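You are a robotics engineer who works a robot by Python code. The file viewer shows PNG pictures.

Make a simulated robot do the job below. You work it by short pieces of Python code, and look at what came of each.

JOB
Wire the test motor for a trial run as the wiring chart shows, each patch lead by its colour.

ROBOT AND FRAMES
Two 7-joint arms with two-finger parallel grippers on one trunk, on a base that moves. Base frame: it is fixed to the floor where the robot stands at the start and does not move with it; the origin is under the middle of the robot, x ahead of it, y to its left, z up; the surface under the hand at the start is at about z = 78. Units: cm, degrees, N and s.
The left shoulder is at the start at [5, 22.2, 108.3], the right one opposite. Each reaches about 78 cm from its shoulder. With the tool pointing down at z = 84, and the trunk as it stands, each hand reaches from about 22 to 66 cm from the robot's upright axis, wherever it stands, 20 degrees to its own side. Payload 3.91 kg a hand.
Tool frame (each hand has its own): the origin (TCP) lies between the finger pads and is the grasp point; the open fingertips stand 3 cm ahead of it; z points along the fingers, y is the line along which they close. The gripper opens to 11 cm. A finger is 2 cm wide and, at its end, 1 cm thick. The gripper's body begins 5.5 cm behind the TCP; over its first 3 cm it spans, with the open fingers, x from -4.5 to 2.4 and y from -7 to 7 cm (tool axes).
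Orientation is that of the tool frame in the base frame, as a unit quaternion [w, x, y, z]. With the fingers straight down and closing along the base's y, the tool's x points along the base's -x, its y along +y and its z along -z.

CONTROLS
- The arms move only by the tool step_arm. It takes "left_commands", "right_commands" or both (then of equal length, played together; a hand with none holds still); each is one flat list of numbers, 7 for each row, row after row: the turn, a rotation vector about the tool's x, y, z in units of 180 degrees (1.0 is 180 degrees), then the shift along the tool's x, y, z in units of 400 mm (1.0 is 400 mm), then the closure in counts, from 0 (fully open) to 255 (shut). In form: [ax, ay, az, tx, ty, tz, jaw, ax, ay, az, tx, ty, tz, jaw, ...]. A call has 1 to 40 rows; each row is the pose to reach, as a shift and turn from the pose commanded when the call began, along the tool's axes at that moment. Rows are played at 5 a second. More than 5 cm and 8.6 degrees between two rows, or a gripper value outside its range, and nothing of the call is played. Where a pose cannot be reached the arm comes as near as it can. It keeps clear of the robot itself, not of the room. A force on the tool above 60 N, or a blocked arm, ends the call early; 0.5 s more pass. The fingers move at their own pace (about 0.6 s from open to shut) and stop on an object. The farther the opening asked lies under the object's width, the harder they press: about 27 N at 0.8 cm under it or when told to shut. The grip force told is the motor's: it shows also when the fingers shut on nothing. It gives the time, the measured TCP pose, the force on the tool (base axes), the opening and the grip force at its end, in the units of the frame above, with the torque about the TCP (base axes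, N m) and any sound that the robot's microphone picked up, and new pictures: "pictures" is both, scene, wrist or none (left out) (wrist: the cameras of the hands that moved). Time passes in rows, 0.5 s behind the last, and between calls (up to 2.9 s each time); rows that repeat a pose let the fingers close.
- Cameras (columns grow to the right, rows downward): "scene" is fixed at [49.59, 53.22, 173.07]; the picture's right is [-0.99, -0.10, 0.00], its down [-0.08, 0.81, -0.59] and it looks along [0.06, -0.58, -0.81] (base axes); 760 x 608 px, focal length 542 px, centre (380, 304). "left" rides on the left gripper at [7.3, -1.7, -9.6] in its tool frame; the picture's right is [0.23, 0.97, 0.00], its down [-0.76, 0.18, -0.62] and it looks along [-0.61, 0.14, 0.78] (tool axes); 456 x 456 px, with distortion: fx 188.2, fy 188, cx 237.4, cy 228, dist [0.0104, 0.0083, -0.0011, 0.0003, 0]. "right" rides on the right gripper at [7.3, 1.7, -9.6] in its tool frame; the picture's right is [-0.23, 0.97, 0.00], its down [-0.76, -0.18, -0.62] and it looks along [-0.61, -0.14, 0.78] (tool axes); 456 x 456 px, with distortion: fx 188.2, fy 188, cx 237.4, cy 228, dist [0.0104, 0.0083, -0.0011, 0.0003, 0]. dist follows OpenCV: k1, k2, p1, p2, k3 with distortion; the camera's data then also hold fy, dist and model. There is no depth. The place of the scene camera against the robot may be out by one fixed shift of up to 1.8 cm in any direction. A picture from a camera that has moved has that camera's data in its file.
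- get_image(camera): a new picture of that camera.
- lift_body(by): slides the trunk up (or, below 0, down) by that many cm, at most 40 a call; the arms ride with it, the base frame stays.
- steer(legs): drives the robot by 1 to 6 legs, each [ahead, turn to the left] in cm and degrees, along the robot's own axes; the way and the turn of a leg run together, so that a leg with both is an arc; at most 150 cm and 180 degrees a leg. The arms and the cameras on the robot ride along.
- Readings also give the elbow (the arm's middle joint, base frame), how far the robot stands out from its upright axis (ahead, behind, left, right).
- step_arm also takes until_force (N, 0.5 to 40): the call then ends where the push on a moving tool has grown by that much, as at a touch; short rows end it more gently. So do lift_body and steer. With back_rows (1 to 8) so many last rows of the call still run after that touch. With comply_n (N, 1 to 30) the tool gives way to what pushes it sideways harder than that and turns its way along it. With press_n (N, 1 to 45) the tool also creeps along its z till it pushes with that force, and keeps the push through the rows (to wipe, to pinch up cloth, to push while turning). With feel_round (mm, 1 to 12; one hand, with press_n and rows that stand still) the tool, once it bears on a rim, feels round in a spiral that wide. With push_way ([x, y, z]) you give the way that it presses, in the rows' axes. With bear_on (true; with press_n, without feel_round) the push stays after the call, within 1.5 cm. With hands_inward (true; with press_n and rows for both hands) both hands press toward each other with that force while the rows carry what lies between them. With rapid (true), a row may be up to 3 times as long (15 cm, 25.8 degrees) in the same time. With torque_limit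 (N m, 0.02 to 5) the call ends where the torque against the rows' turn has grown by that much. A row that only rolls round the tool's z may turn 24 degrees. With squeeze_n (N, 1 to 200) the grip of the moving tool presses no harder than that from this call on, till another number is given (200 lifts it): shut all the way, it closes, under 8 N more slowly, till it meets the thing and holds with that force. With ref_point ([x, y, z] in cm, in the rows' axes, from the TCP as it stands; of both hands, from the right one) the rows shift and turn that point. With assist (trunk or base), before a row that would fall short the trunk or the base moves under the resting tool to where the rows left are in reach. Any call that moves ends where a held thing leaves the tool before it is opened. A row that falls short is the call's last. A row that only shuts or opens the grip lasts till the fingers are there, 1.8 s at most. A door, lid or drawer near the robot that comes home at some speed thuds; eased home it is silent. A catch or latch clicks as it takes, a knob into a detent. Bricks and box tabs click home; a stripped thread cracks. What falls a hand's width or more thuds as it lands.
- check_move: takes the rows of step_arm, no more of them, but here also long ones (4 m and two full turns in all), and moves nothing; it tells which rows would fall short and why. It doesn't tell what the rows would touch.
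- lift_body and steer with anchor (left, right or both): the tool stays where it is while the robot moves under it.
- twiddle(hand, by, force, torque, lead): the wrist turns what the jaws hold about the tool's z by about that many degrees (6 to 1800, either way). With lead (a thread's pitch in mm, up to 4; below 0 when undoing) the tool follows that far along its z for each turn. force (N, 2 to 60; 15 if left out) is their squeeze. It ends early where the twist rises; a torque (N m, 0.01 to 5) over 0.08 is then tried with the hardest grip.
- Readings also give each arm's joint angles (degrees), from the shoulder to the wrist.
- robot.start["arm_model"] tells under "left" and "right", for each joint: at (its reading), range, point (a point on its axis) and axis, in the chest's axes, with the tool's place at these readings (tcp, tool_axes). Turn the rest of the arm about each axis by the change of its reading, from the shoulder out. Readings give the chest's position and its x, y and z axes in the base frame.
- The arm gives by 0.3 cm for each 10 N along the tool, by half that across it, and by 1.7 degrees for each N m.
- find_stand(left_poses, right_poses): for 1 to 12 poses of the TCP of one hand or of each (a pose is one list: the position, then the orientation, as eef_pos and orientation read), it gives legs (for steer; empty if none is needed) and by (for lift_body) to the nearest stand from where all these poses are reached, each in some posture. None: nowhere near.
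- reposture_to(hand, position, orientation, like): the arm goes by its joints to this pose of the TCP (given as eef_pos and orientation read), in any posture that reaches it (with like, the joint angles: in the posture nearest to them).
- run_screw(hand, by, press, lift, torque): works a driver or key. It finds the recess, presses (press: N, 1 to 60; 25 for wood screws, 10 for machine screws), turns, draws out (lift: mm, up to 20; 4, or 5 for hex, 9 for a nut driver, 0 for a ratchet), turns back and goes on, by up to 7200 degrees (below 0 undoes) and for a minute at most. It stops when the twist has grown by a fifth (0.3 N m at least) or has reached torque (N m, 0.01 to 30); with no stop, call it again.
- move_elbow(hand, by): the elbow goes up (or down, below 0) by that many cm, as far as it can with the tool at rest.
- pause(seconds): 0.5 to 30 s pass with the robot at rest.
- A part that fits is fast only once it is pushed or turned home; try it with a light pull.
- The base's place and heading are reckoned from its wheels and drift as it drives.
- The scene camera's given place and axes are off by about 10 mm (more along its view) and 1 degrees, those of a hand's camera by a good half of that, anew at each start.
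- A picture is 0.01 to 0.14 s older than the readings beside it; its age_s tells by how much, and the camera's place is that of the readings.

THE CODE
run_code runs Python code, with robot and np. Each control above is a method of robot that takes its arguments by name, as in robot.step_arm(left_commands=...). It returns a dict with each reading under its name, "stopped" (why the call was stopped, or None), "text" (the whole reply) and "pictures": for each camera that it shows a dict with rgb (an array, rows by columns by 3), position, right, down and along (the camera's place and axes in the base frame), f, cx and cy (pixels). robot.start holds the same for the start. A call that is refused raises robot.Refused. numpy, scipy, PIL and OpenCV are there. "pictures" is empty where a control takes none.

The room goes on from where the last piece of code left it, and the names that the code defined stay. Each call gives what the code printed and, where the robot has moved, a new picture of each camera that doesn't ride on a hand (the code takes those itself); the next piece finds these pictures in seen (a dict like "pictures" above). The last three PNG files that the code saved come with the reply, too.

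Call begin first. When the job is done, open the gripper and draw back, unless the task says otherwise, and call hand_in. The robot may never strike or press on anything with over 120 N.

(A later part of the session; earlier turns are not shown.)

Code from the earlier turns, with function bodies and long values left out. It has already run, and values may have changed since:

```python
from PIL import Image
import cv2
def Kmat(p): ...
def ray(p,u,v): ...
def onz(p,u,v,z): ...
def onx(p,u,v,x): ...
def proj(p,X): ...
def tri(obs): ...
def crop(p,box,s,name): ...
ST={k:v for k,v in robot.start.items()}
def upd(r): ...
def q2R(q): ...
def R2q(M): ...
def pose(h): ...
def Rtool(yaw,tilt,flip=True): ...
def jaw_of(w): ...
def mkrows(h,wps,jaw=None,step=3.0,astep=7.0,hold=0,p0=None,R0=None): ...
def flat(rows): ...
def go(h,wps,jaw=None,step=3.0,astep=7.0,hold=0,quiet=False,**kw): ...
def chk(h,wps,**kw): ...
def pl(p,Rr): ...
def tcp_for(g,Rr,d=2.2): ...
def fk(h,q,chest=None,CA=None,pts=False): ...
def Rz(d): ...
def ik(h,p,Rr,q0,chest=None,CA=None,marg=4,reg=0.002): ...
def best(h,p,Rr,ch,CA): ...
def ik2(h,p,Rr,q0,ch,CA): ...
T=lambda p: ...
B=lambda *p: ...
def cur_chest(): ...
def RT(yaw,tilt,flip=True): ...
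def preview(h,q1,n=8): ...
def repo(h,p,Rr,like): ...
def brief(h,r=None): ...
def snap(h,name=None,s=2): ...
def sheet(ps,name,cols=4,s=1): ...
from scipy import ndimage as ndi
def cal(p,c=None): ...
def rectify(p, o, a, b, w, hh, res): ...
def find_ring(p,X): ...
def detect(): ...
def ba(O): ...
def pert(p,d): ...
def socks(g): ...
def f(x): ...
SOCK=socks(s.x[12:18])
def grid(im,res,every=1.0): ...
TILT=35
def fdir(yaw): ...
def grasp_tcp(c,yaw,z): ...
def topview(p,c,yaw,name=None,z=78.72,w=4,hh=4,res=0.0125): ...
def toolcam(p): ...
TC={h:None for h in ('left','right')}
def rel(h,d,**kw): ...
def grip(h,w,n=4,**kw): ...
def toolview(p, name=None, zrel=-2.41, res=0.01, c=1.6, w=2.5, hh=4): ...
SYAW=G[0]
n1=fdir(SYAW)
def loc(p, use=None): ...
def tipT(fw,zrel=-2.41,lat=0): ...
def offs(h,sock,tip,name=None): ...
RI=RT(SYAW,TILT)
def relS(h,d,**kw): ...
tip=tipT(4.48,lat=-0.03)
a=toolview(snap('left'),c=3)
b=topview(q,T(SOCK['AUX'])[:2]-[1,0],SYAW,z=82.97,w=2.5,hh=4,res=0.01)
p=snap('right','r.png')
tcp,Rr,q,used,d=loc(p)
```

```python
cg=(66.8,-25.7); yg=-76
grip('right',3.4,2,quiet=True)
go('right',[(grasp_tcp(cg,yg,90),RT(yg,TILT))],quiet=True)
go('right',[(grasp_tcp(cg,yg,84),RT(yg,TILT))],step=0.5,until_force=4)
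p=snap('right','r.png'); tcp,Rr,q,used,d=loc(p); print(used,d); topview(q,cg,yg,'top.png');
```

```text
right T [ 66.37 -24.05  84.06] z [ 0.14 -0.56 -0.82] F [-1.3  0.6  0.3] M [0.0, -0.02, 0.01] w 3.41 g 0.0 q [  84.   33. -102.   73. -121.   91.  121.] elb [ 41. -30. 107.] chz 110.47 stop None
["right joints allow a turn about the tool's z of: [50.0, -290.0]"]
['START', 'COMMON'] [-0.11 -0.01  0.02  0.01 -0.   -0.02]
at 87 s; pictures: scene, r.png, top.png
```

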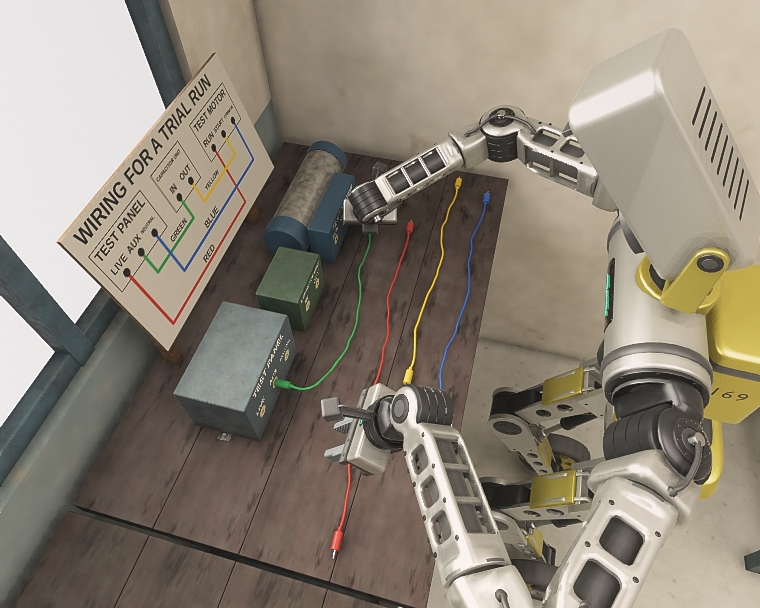

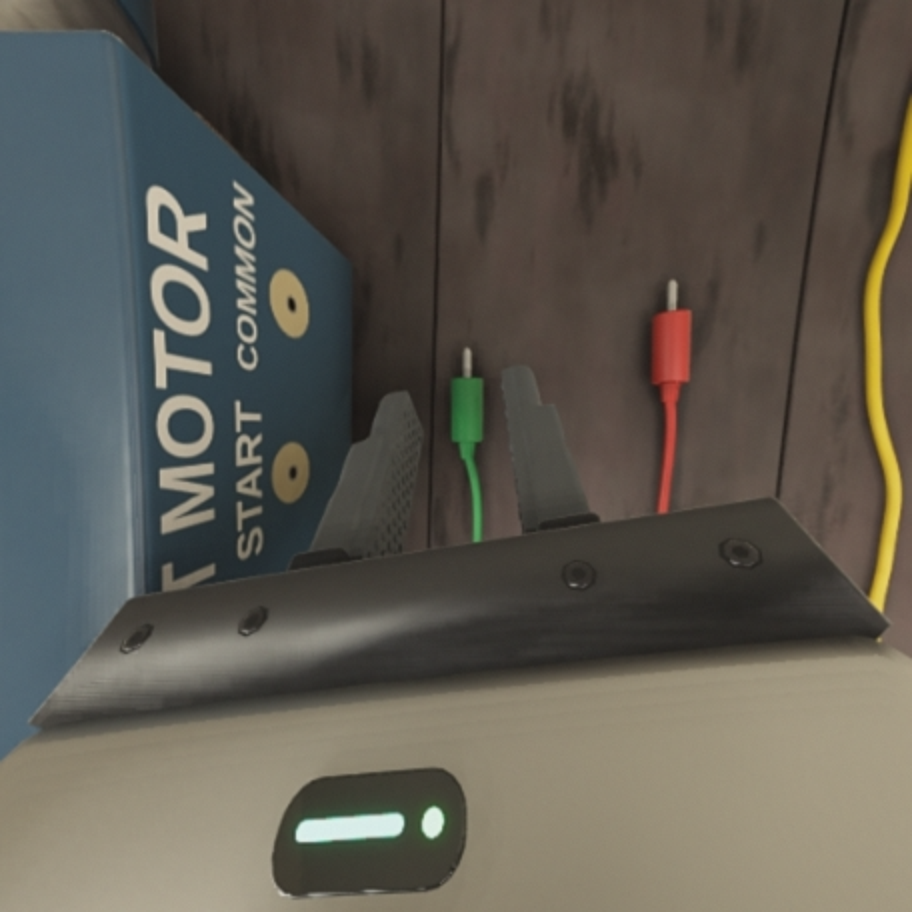

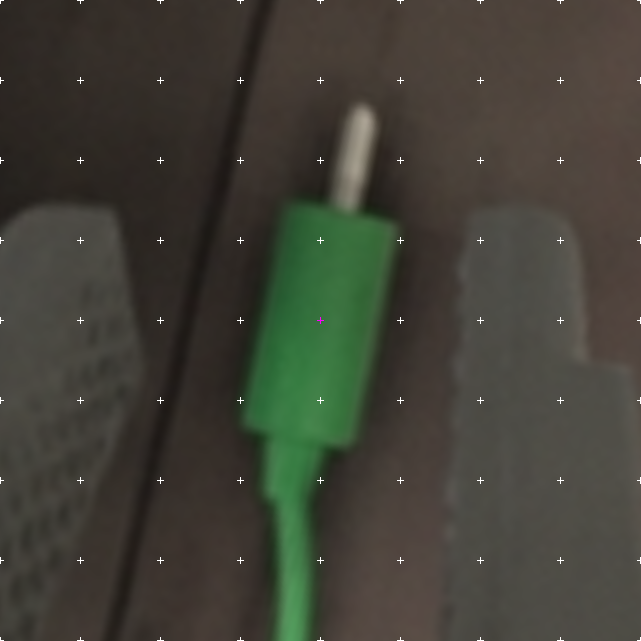

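```python
def down_and_grip(h,c,yaw):
    go(h,[(grasp_tcp(c,yaw,81.9),RT(yaw,TILT))],step=0.7,until_force=5,quiet=True)
    if ST['stopped']: brief(h); return False
    go(h,[(grasp_tcp(c,yaw,80.6),RT(yaw,TILT))],step=0.12,until_force=3,quiet=True); brief(h)
    if not ST['stopped'] or pose(h)[0][2]>81.25: print('unexpected'); return False
    rel(h,(0,0,0.08),quiet=True)
    grip(h,1.9,1,quiet=True); grip(h,0,quiet=True); brief(h)
    a=toolview(snap(h),c=2)
    rel(h,(0,0,2),step=1,hold=1,quiet=True); brief(h)
    b=toolview(snap(h,'h.png'),c=2)
    Image.fromarray(np.hstack([a,b])).save('top.png'); return True
down_and_grip('right',(66.8,-25.7),yg)
```

```text
right T [ 66.35 -24.18  81.06] z [ 0.14 -0.56 -0.82] F [-0.6 -1.5  0.1] M [-0.01, 0.03, -0.02] w 3.41 g 0.1 q [  81.   31. -103.   70. -123.   88.  121.] elb [ 42. -29. 106.] chz 110.46 stop stopped in row 10 (right hand): the force on the tool changed by as much as was asked; the commanded pose now lies on the row's line, as far along as the tool got
right T [ 66.44 -24.14  81.12] z [ 0.14 -0.56 -0.82] F [ 0.5 -0.7  0.4] M [-0.04, 0.01, 0.02] w 1.25 g 26.9 q [  81.   32. -103.   70. -123.   88.  121.] elb [ 42. -30. 106.] chz 110.47 stop None
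right T [ 66.41 -24.12  83.08] z [ 0.14 -0.56 -0.82] F [-0.  -0.9  0.3] M [0.01, 0.02, -0.01] w 1.25 g 26.8 q [  83.   32. -102.   72. -122.   90.  121.] elb [ 41. -30. 107.] chz 110.47 stop None
at 94 s; pictures: scene, h.png, top.png
```

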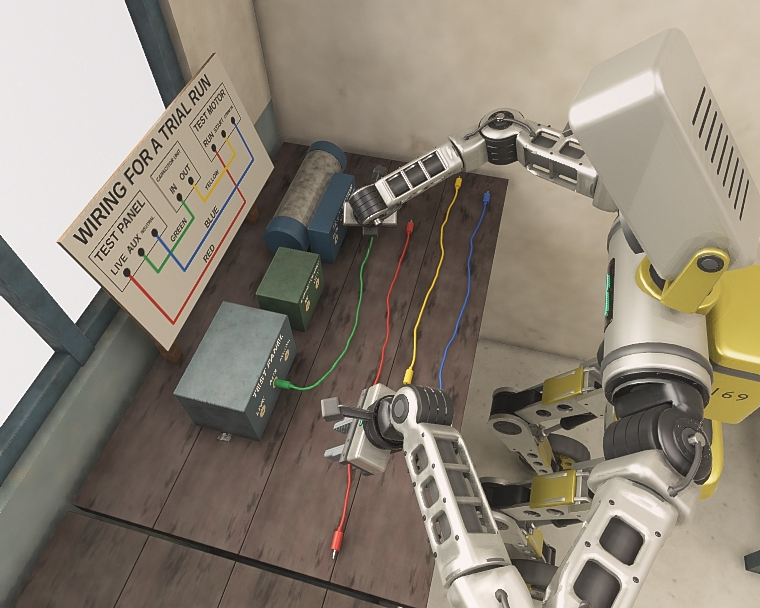

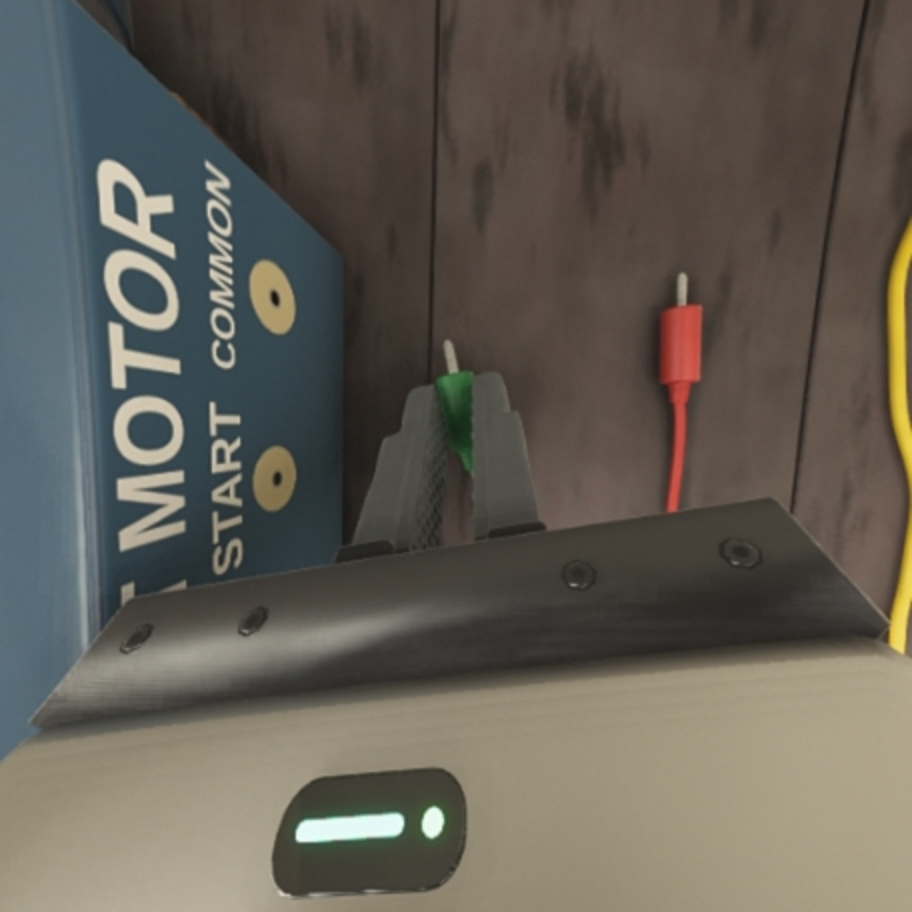

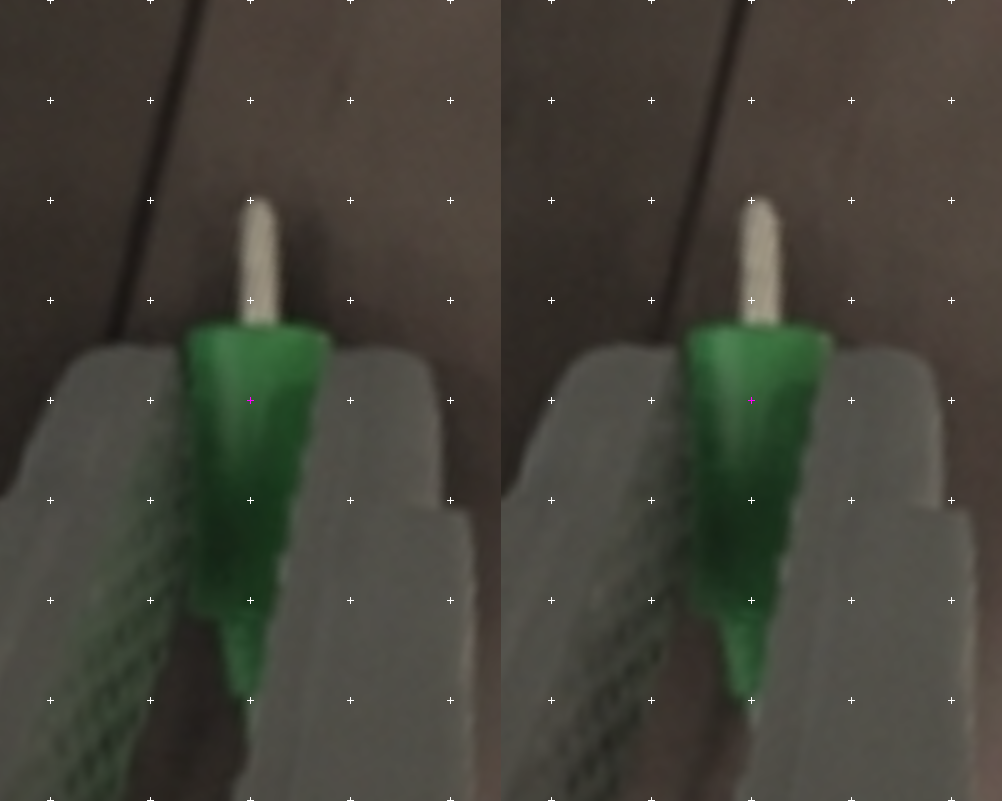

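```python
tip=tipT(4.02,lat=0.09)
go('right',[(B(63,-21,85.4),RT(-70,TILT)),(B(62,-10,85.4),RT(-25,TILT)),(SOCK['IN']-3*n1-RI@tip,RI)],step=1.5,astep=5,hold=1)
E,p=offs('right','IN',tip,'h.png')
toolview(p,'top.png',c=3);
```

```text
right T [65.34  2.05 85.43] z [ 0.57  0.01 -0.82] F [-0.1 -0.7  0.5] M [-0.01, 0.03, 0.03] w 1.25 g 26.9 q [  85.   20. -102.   92. -131.   68.   82.] elb [ 44. -24. 108.] chz 110.47 stop None
["right joints allow a turn about the tool's z of: [120.0, -270.0]"]
tip-socket by camera [-3.02 -0.01  0.05] by reading [-3.03 -0.06  0.04] ['NEUTRAL', 'IN', 'OUT']
at 99 s; pictures: scene, h.png, top.png
```

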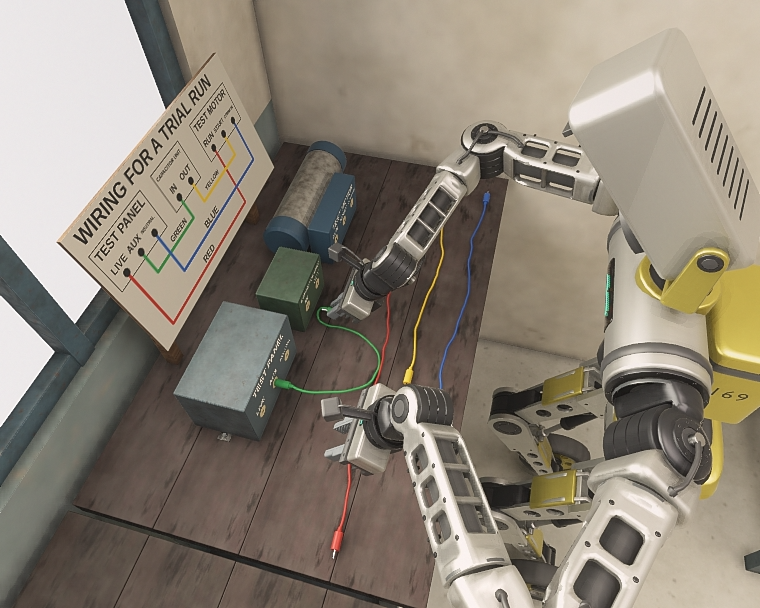

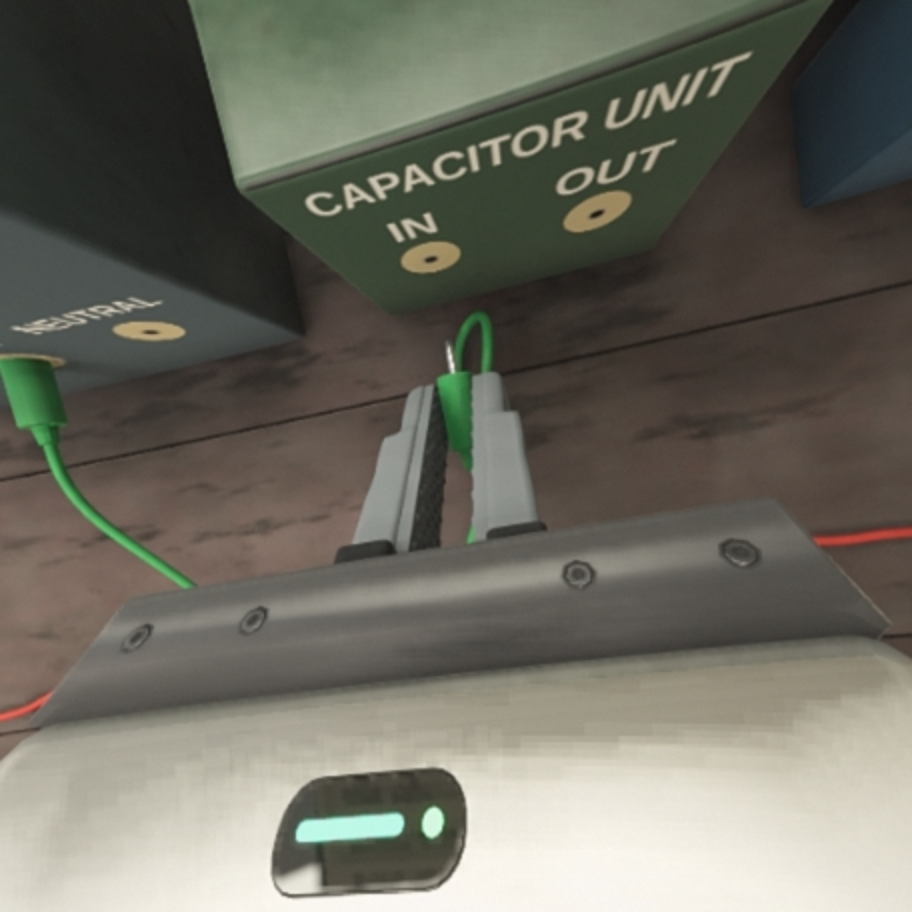

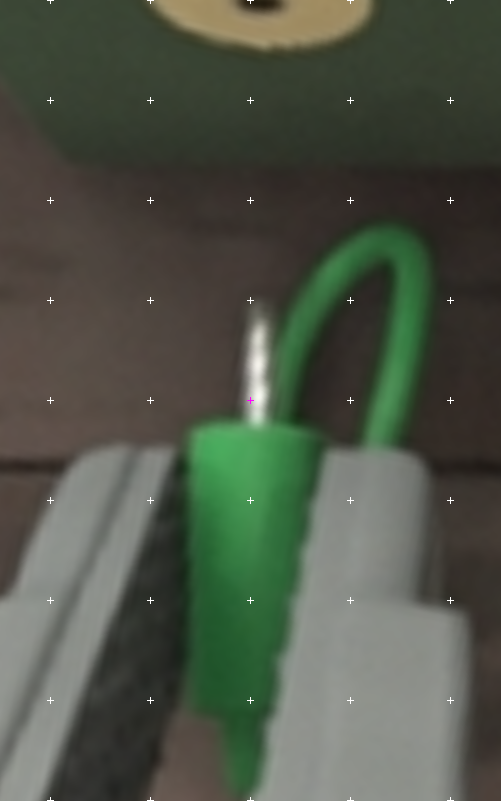

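```python
go('left',[(B(63,24,92),RT(-55,50))],hold=1)
p=snap('left','l.png'); crop(p,(120,40,320,200),5,'crop.png');
crop(robot.get_image(camera='scene')['pictures']['scene'],(260,260,420,420),6,'s.png');
```

```text
left T [62.98 24.   91.88] z [ 0.44 -0.63 -0.64] F [ 1.3  0.5 -0.1] M [-0.01, 0.03, -0.03] w 3.34 g 0.0 q [  96.   58. -110.  101.  -68.   27.  -27.] elb [ 33.  53. 112.] chz 110.84 stop None
["left joints allow a turn about the tool's z of: [150.0, -240.0]"]
at 102 s; pictures: scene, l.png, crop.png, s.png
```

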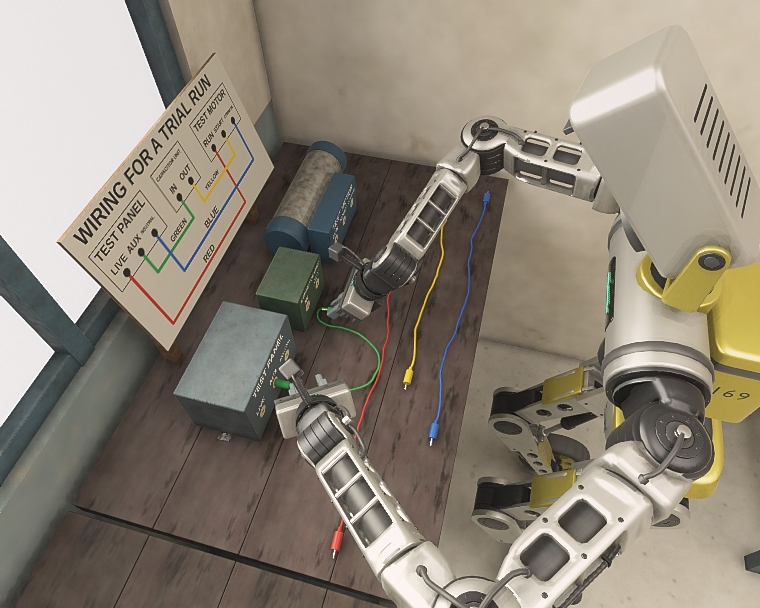

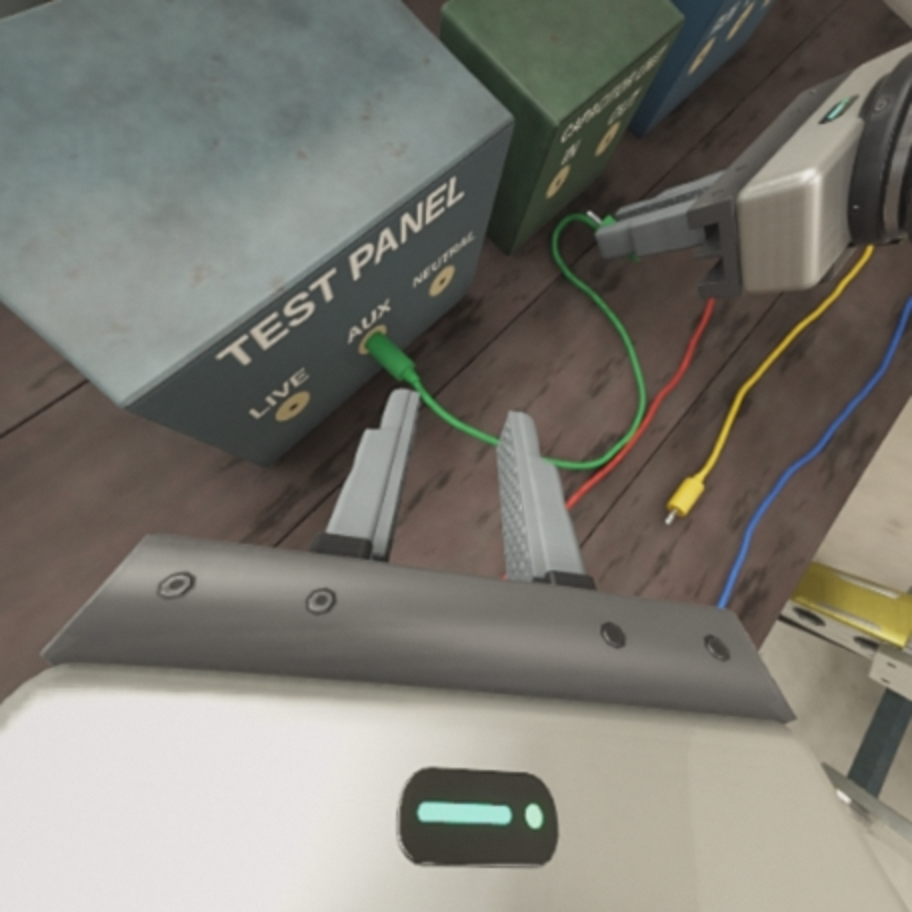

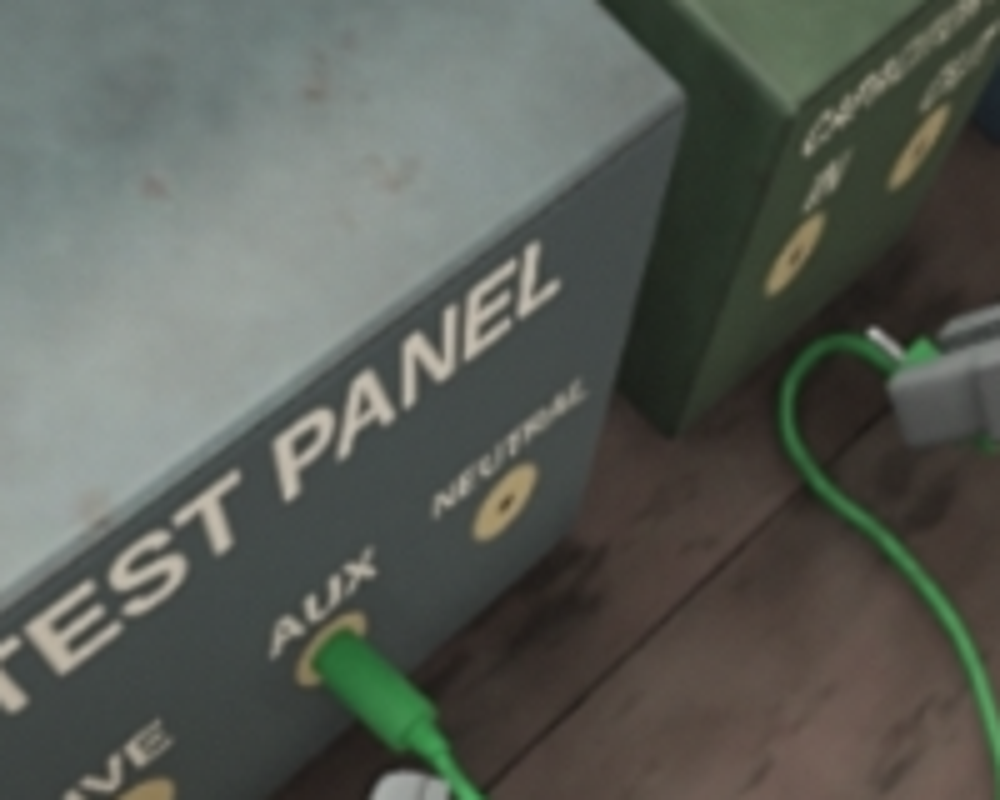

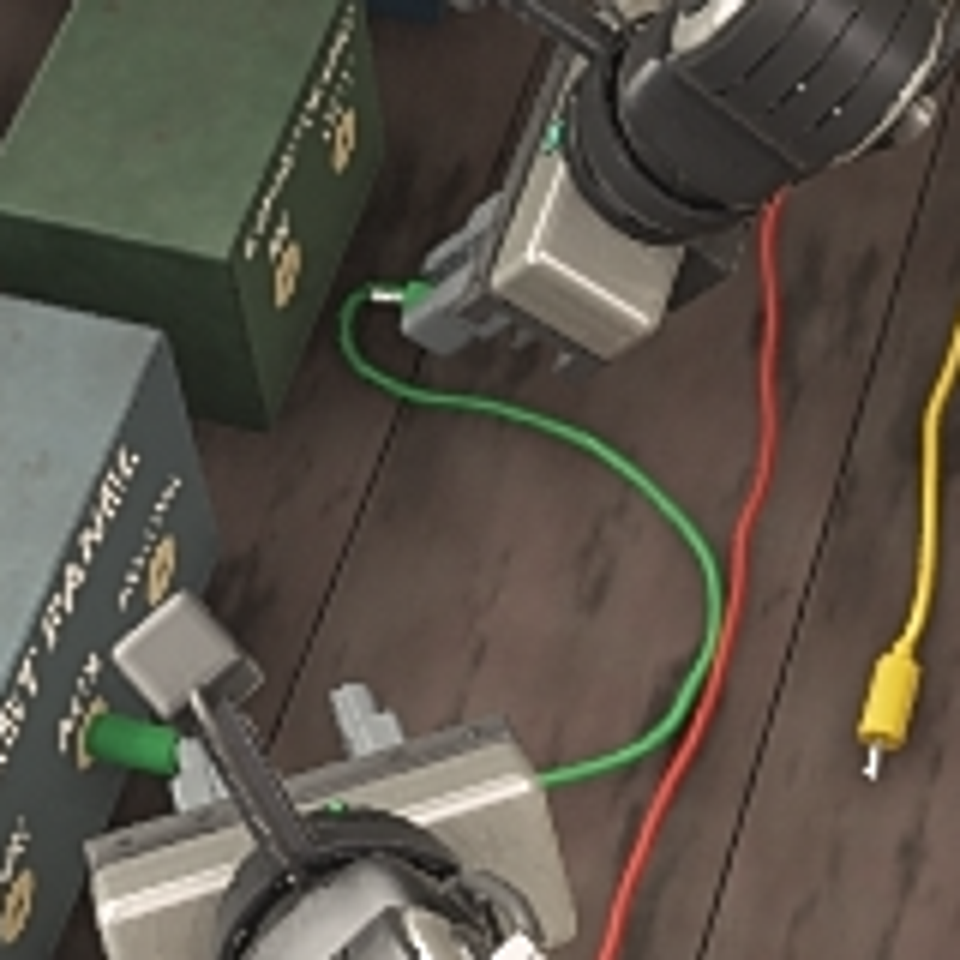

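```python
def near(h,sock,tip,E):
    relS(h,(-0.9-E[0],-E[1],-E[2]),step=1,hold=1,quiet=True)
    E,p=offs(h,sock,tip); a=toolview(p,c=3)
    return E,a
def push(h,sock,tip,E,a):
    relS(h,(0.4,-E[1],-np.clip(E[2],-.1,.1)*0.7),step=0.3,quiet=True)
    relS(h,(-E[0]-0.4+1.3,0,0),step=0.08,until_force=6,quiet=True); brief(h)
    E,p=offs(h,sock,tip); b=toolview(p,c=3); ims=[a,b]; ok=False
    if E[0]>0.5:
        r=relS(h,(1.0,0,0),step=0.06,until_force=20,quiet=True); brief(h); print([l for l in r['text'].split('\n') if 'heard' in l])
        E,p=offs(h,sock,tip,'h.png'); ims.append(toolview(p,c=3)); ok=True
    Image.fromarray(np.hstack(ims)).save('top.png'); return ok
go('left',[(B(54,34,96),RT(0,35))],quiet=True)
E,p=offs('right','IN',tip)
E,a=near('right','IN',tip,E)
push('right','IN',tip,E,a)
```

```text
tip-socket by camera [-3.01 -0.05  0.05] by reading [-3.02 -0.08  0.04] ['NEUTRAL', 'IN', 'OUT']
tip-socket by camera [-0.87  0.01  0.18] by reading [-0.96 -0.17  0.03] ['OUT']
right T [68.34  2.08 85.4 ] z [ 0.58  0.01 -0.82] F [-2.  -0.2  1.9] M [0.0, -0.03, 0.02] w 1.25 g 27.1 q [  86.   17. -103.   83. -128.   64.   78.] elb [ 44. -22. 108.] chz 110.84 stop stopped in row 12 (right hand): the force on the tool changed by as much as was asked; the commanded pose now lies on the row's line, as far along as the tool got
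tip-socket by camera [0.08 0.03 0.01] by reading [-0.02 -0.05  0.03] ['IN', 'OUT']
at 108 s; pictures: scene, top.png
```

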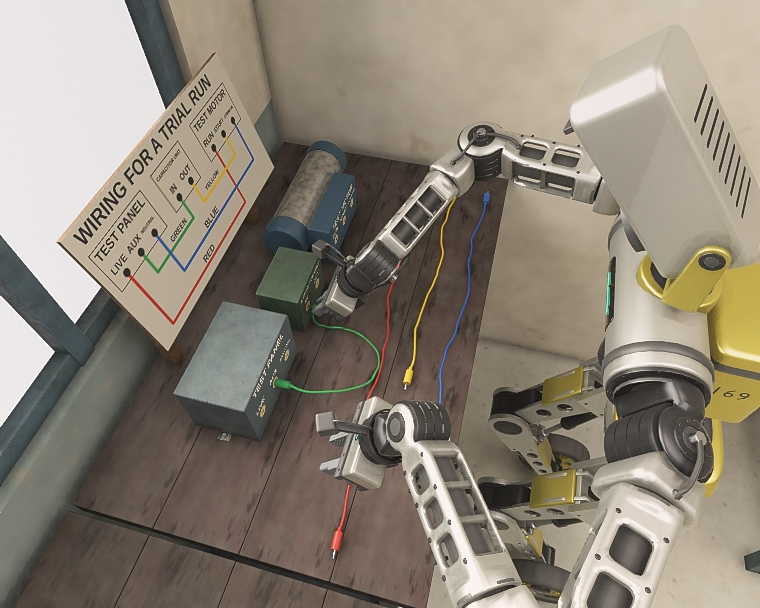

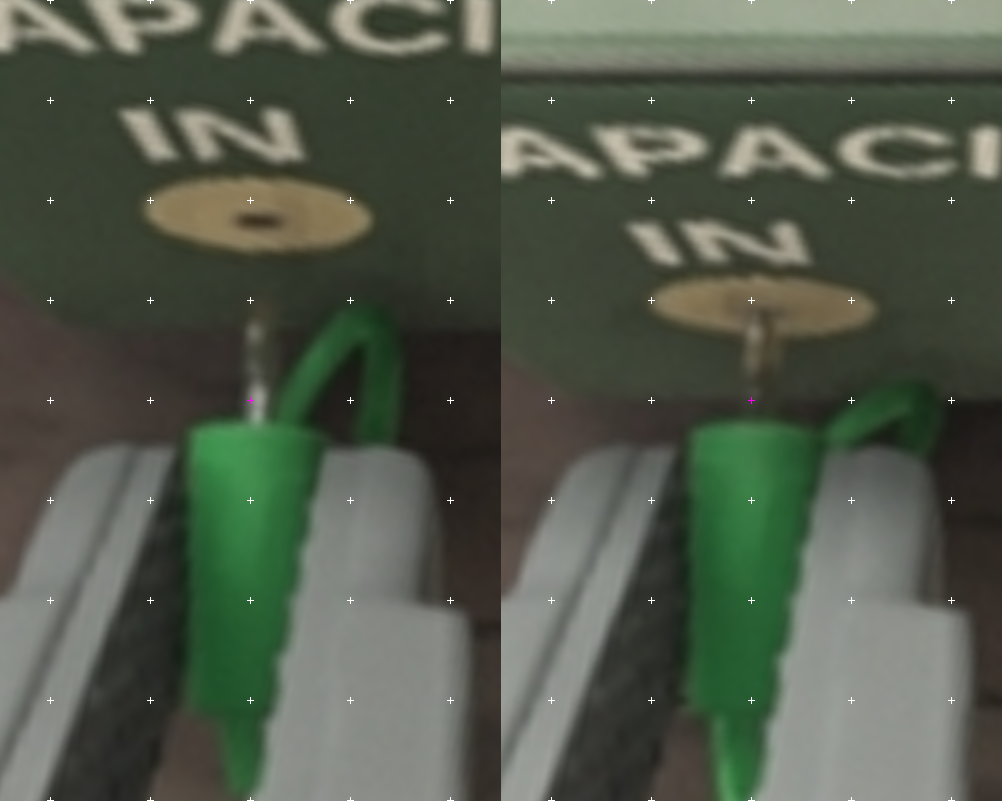

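```python
upd(robot.pause(seconds=1)); brief('right')
relS('right',(-0.35,0,0.0),step=0.2,quiet=True)
relS('right',(0,0,0.13),quiet=True,hold=2); brief('right')
relS('right',(1.6,0,0),step=0.07,until_force=6,quiet=True); brief('right')
E,p=offs('right','IN',tip); toolview(p,'top.png',c=3);
```

```text
right T [68.32  2.07 85.38] z [ 0.58  0.01 -0.82] F [-1.2  0.3  1.8] M [0.01, -0.06, 0.02] w 1.25 g 27.0 q [  86.   17. -104.   83. -128.   64.   78.] elb [ 44. -23. 108.] chz 110.84 stop None
right T [68.1   2.08 85.39] z [ 0.57  0.01 -0.82] F [-0.4  0.3 -0.2] M [0.03, 0.0, 0.01] w 1.25 g 26.8 q [  86.   18. -103.   84. -128.   64.   79.] elb [ 44. -23. 108.] chz 110.84 stop None
right T [69.12  2.18 85.54] z [ 0.57  0.01 -0.82] F [-0.3  0.   1. ] M [0.0, -0.01, 0.01] w 1.25 g 26.9 q [  86.   17. -103.   81. -127.   63.   77.] elb [ 45. -22. 108.] chz 110.83 stop stopped in row 18 (right hand): the force on the tool changed by as much as was asked; the commanded pose now lies on the row's line, as far along as the tool got
tip-socket by camera [0.74 0.03 0.2 ] by reading [0.75 0.04 0.16] ['OUT']
at 115 s; pictures: scene, top.png
```

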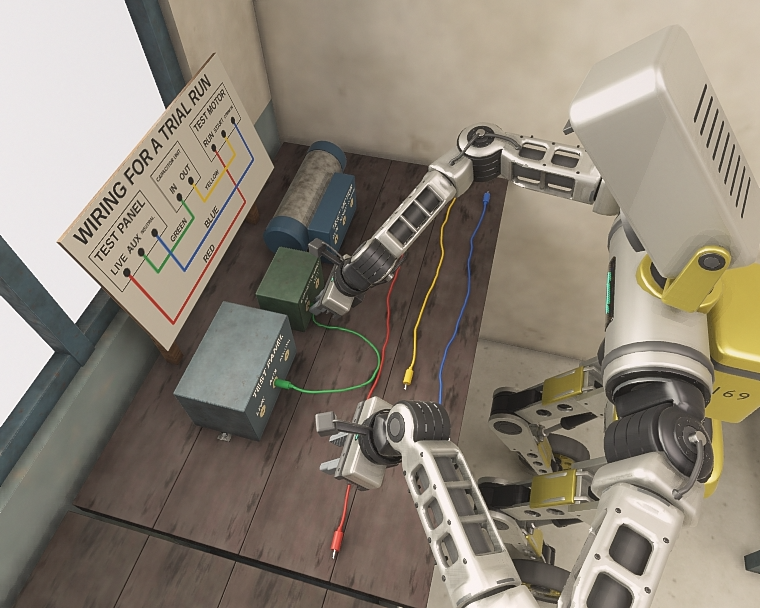

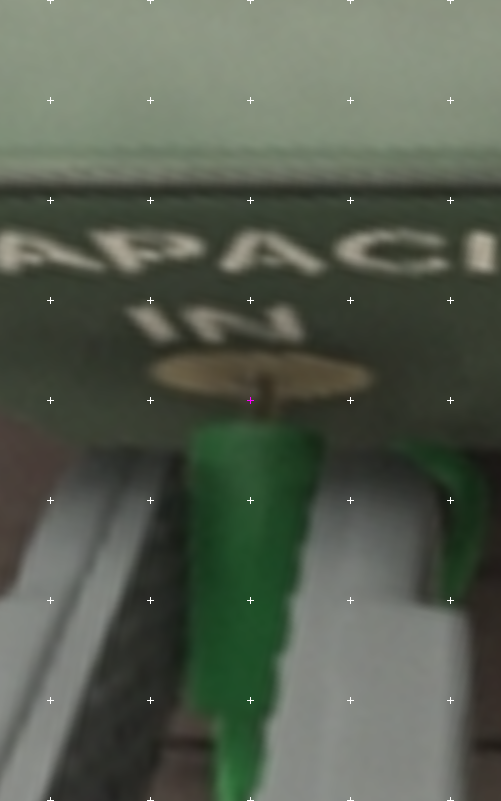

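```python
def home(h,sock,tip,d=1.0):
    r=relS(h,(d,0,0),step=0.06,until_force=20,quiet=True); brief(h); heard=[l for l in r['text'].split('\n') if 'heard' in l]; print(heard)
    E,p=offs(h,sock,tip,'h.png'); return toolview(p,'top.png',c=3),heard
home('right','IN',tip);
```

```text
right T [69.53  2.09 85.6 ] z [ 0.57  0.01 -0.82] F [-10.9  -1.2   3.3] M [-0.02, 0.14, -0.09] w 1.25 g 27.0 q [  86.   16. -103.   79. -126.   63.   75.] elb [ 44. -22. 108.] chz 110.77 stop None
['heard: snap']
tip-socket by camera [1.3  0.06 0.1 ] by reading [ 1.14 -0.05  0.19] []
at 119 s; pictures: scene, h.png, top.png
```

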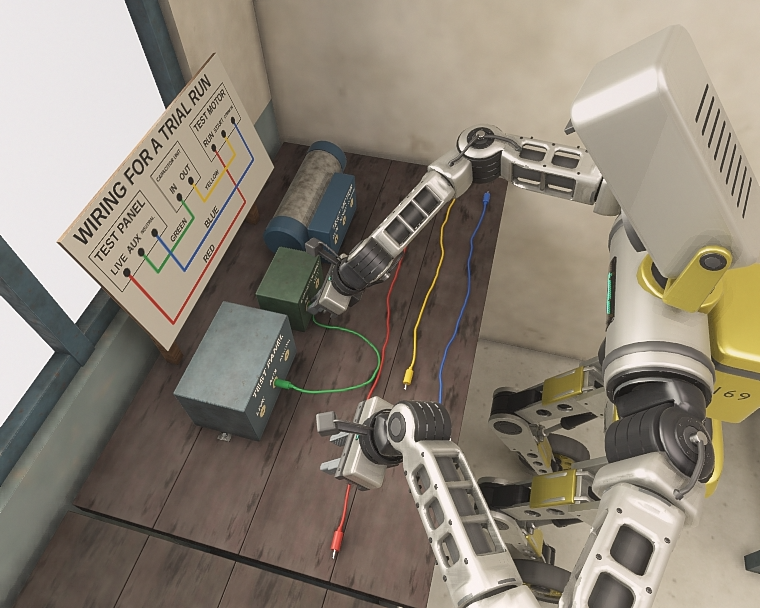

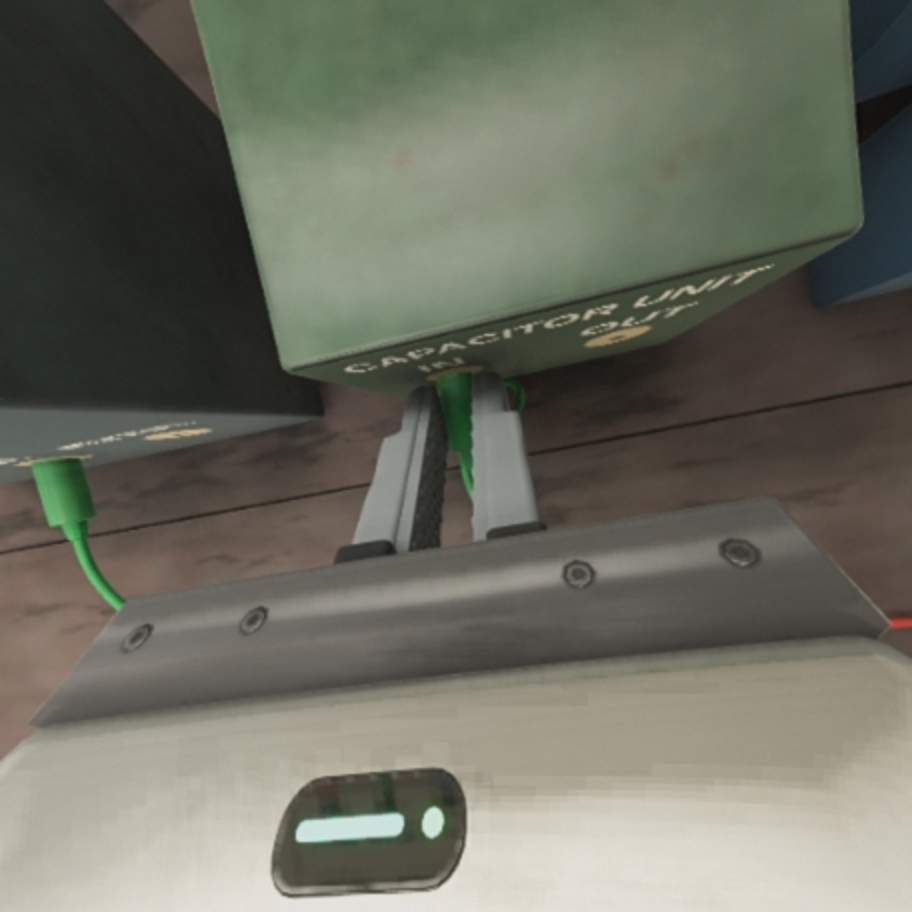

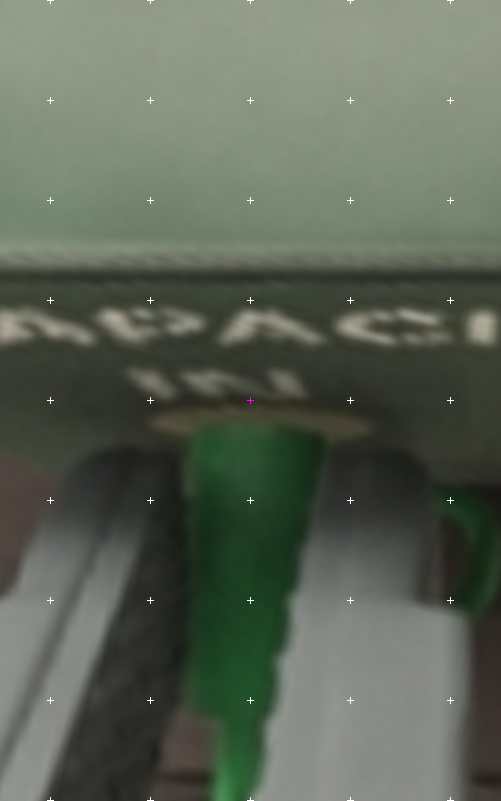

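```python
def release(h,sock):
    relS(h,(-0.5,0,0),step=0.15,hold=3,quiet=True); brief(h)
    for i in range(4):
        F=np.array(ST[h+'_contact_force'])@n1
        if F>1.0: break
        relS(h,(-0.1,0,0),hold=4,quiet=True)
    print('pull',round(np.array(ST[h+'_contact_force'])@n1,1)); brief(h)
    grip(h,3.0,2,quiet=True)
    relS(h,(-1.5,0,3),step=1,quiet=True)
    relS(h,(-5,0,2.5),hold=1,quiet=True); brief(h)
    p=snap(h,'h.png'); tcp,Rr,q,used,d=loc(p)
    topview(q,T(SOCK[sock])[:2]-[1,0],SYAW,'top.png',z=82.97,w=2.5,hh=3,res=0.01)
release('right','IN')
```

```text
right T [69.54  2.1  85.56] z [ 0.58  0.01 -0.82] F [0.4 0.6 2.7] M [-0.02, -0.09, -0.04] w 1.25 g 26.7 q [  86.   16. -103.   79. -127.   63.   76.] elb [ 44. -22. 108.] chz 110.94 stop None
pull 2.8
right T [69.53  2.09 85.56] z [ 0.58  0.01 -0.82] F [ 2.8  1.2 -0.2] M [0.0, -0.14, 0.0] w 1.25 g 26.7 q [  86.   16. -103.   80. -127.   63.   76.] elb [ 44. -22. 108.] chz 110.94 stop None
right T [62.84  2.04 90.93] z [ 0.57  0.01 -0.82] F [-0.3 -0.1 -0.6] M [0.01, 0.0, 0.01] w 2.97 g 0.2 q [  92.   23. -100.  100. -126.   74.   85.] elb [ 44. -25. 111.] chz 110.94 stop None
at 124 s; pictures: scene, h.png, top.png
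```

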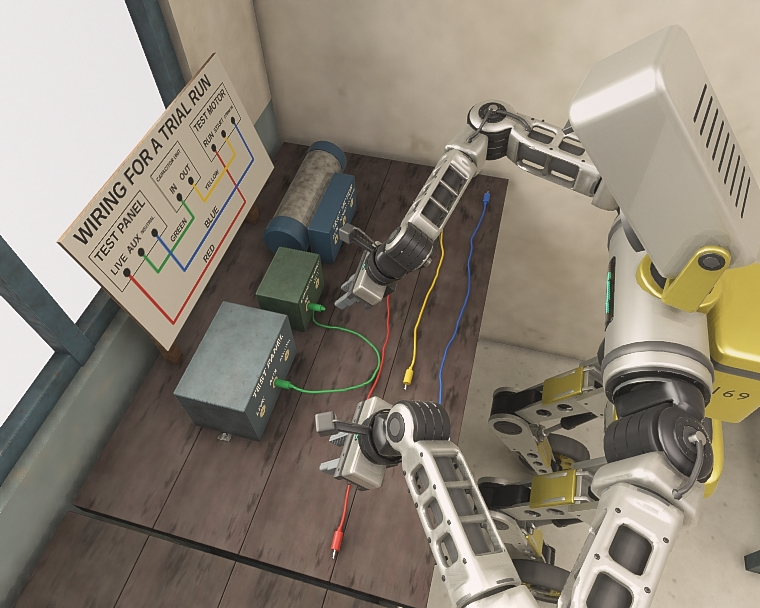

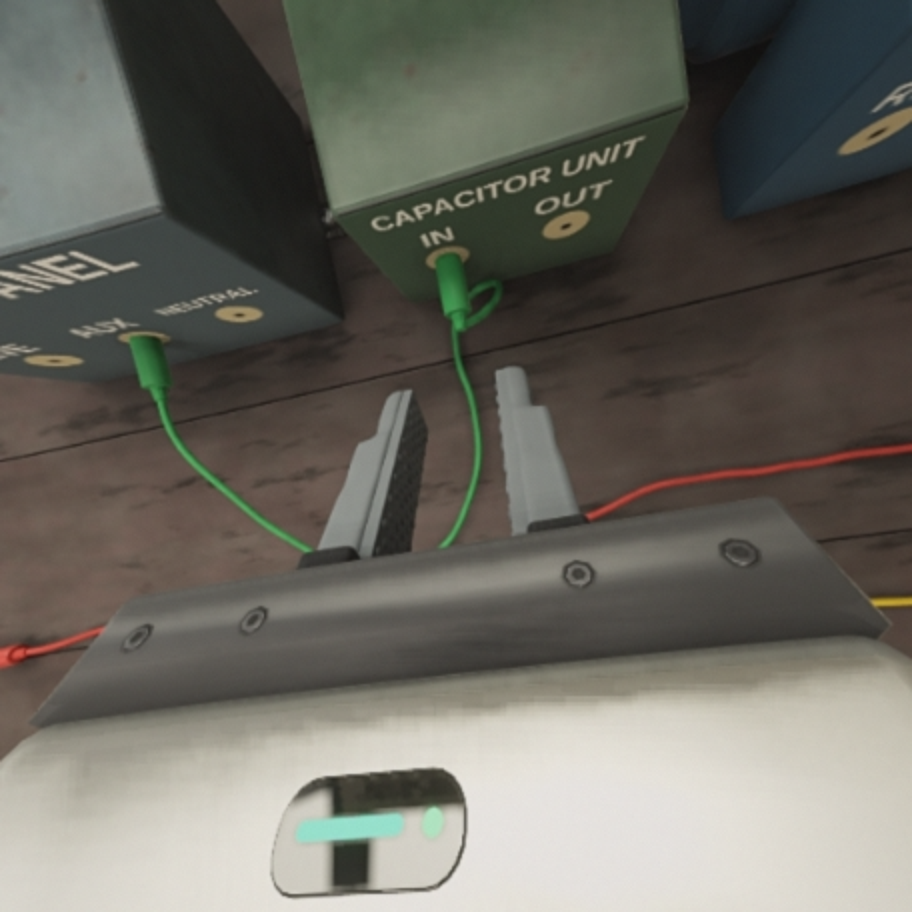

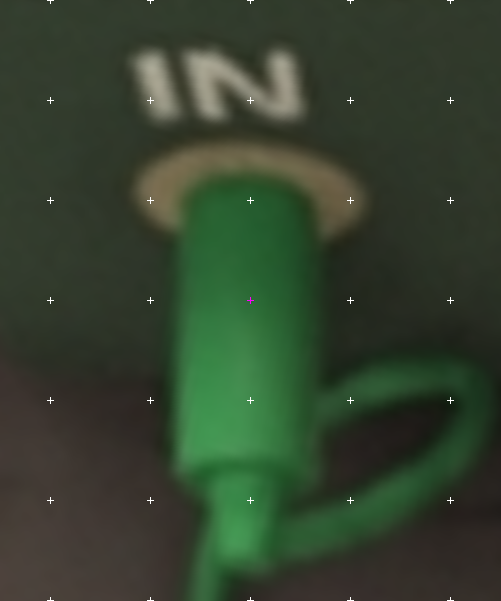

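```python
def plugfind(p,c,yaw,col,name='top.png'):
    q=cal(p); f=fdir(yaw); l=Rz(90)@f; res=0.025
    im,U,V,_=rectify(q,B(c[0],c[1],78.72),-l,-f,5,5,res)
    hsv=cv2.cvtColor(im,cv2.COLOR_RGB2HSV).astype(int); Hh,Ss,Vv=hsv[...,0],hsv[...,1],hsv[...,2]
    m={'red':((Hh<8)|(Hh>172))&(Ss>125),'yellow':(Hh>18)&(Hh<32)&(Ss>120),'blue':(Hh>100)&(Hh<120)&(Ss>110)&(Vv>70),'green':(Hh>50)&(Hh<80)&(Ss>90)}[col]
    m=ndi.binary_fill_holes(ndi.binary_closing(m,iterations=2))
    k=cv2.getStructuringElement(cv2.MORPH_ELLIPSE,(41,41)); b=cv2.morphologyEx(m.astype(np.uint8),cv2.MORPH_OPEN,k)>0
    if b.sum()<100: print('not found'); Image.fromarray(im).save(name); return c,yaw
    u,v=U[b],V[b]; w,ev=np.linalg.eigh(np.cov(u,v)); a=ev[:,1]*(-np.sign(ev[1,1]))
    cc=T(B(c[0],c[1],0)-l*u.mean()-f*v.mean())[:2]; yy=yaw-np.degrees(np.arctan2(a[0],-a[1]))
    print('plug',cc,round(yy,1),'area',b.sum()*res*res); topview(q,cc,yy,name); return cc,yy
go('right',[(B(58,-14,95),RT(0,35))],quiet=True)
cg=(52.6,42.9); yg=92
go('left',[(grasp_tcp(cg,yg,85),RT(yg,TILT))],jaw=jaw_of(3.4),hold=1)
cg,yg=plugfind(snap('left','h.png'),cg,yg,'red')
```

```text
left T [52.71 41.4  84.88] z [-0.02  0.58 -0.82] F [-0.2 -1.1  0.5] M [0.02, 0.02, 0.01] w 3.34 g 0.0 q [  93.   51. -115.  104. -113.   97.  149.] elb [ 36.  51. 112.] chz 111.41 stop None
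["left joints allow a turn about the tool's z of: [320.0, -20.0]"]
plug [52.75 42.58] 93.9 area 1.5831250000000001
at 129 s; pictures: scene, h.png, top.png
```

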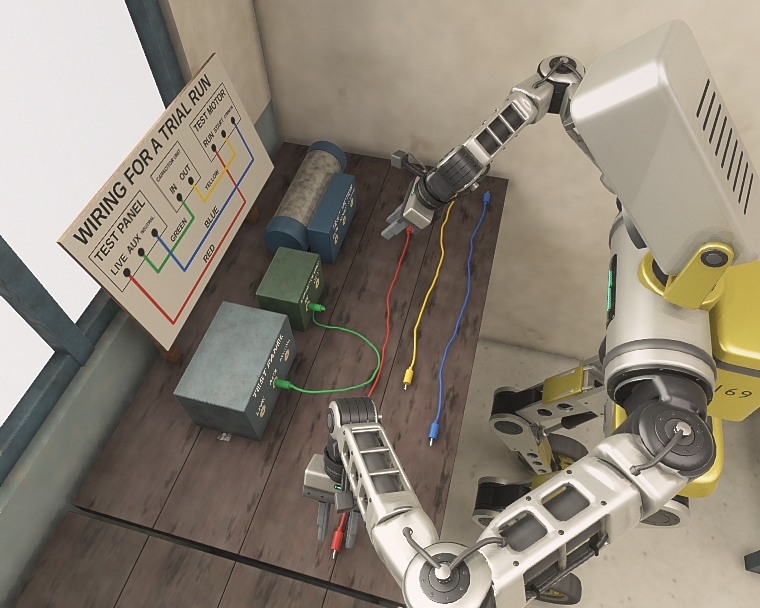

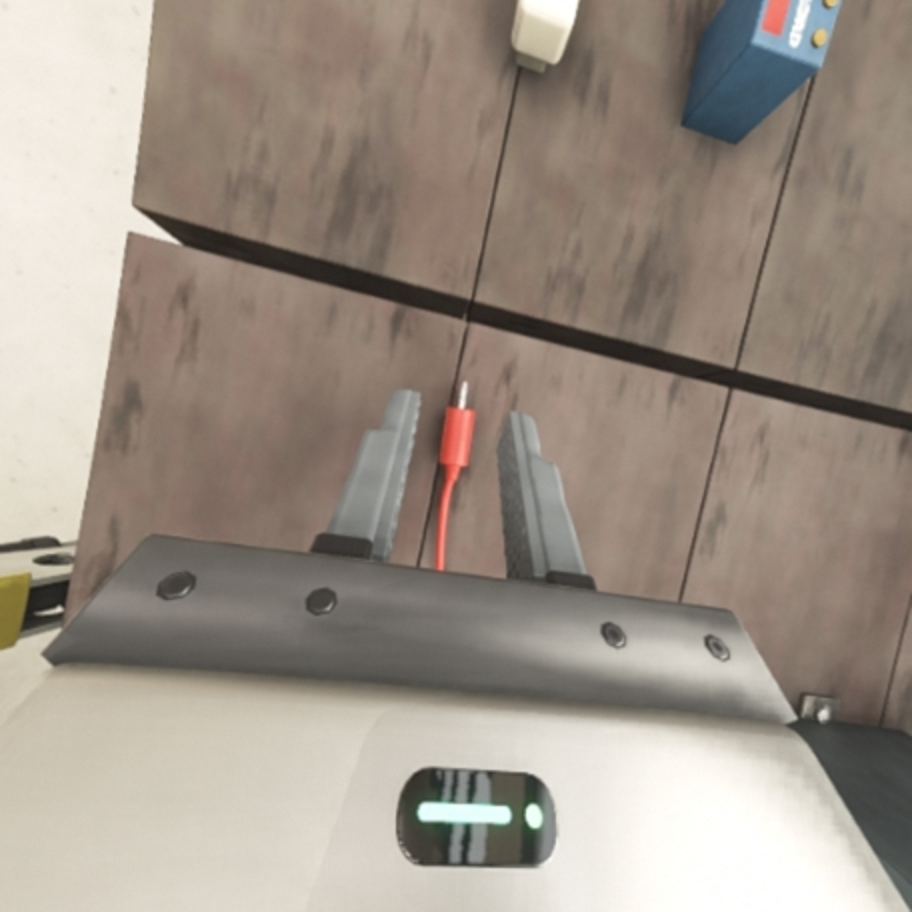

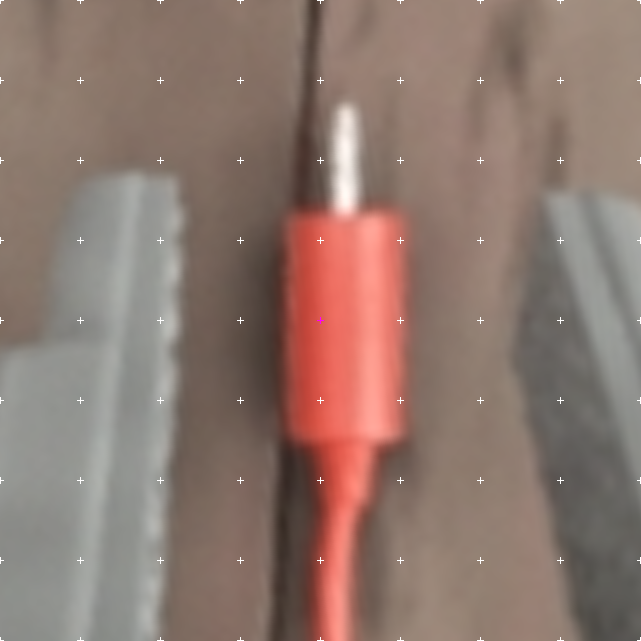

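```python
def adj(c,yaw,right,fwd):
    f=fdir(yaw); l=Rz(90)@f; return T(B(c[0],c[1],0)-l*right+f*fwd)[:2]
cg=adj(cg,yg,0.32,-0.17)
down_and_grip('left',cg,yg)
```

```text
left T [53.17 40.87 80.98] z [-0.04  0.57 -0.82] F [ 0.3 -0.2  0.3] M [-0.01, 0.02, 0.0] w 3.35 g 0.0 q [  88.   47. -115.   99. -114.   94.  151.] elb [ 37.  49. 110.] chz 111.41 stop stopped in row 10 (left hand): the force on the tool changed by as much as was asked; the commanded pose now lies on the row's line, as far along as the tool got
left T [53.12 40.83 81.19] z [-0.04  0.57 -0.82] F [-0.3 -0.2  0.2] M [0.02, -0.01, 0.01] w 1.27 g 26.7 q [  88.   47. -115.   99. -114.   94.  151.] elb [ 37.  49. 110.] chz 111.41 stop None
left T [53.19 40.98 83.12] z [-0.04  0.57 -0.82] F [ 0.5 -0.3  0.6] M [0.01, 0.01, 0.01] w 1.27 g 26.9 q [  90.   48. -114.  101. -113.   96.  150.] elb [ 37.  50. 111.] chz 111.41 stop None
at 137 s; pictures: scene, h.png, top.png
```

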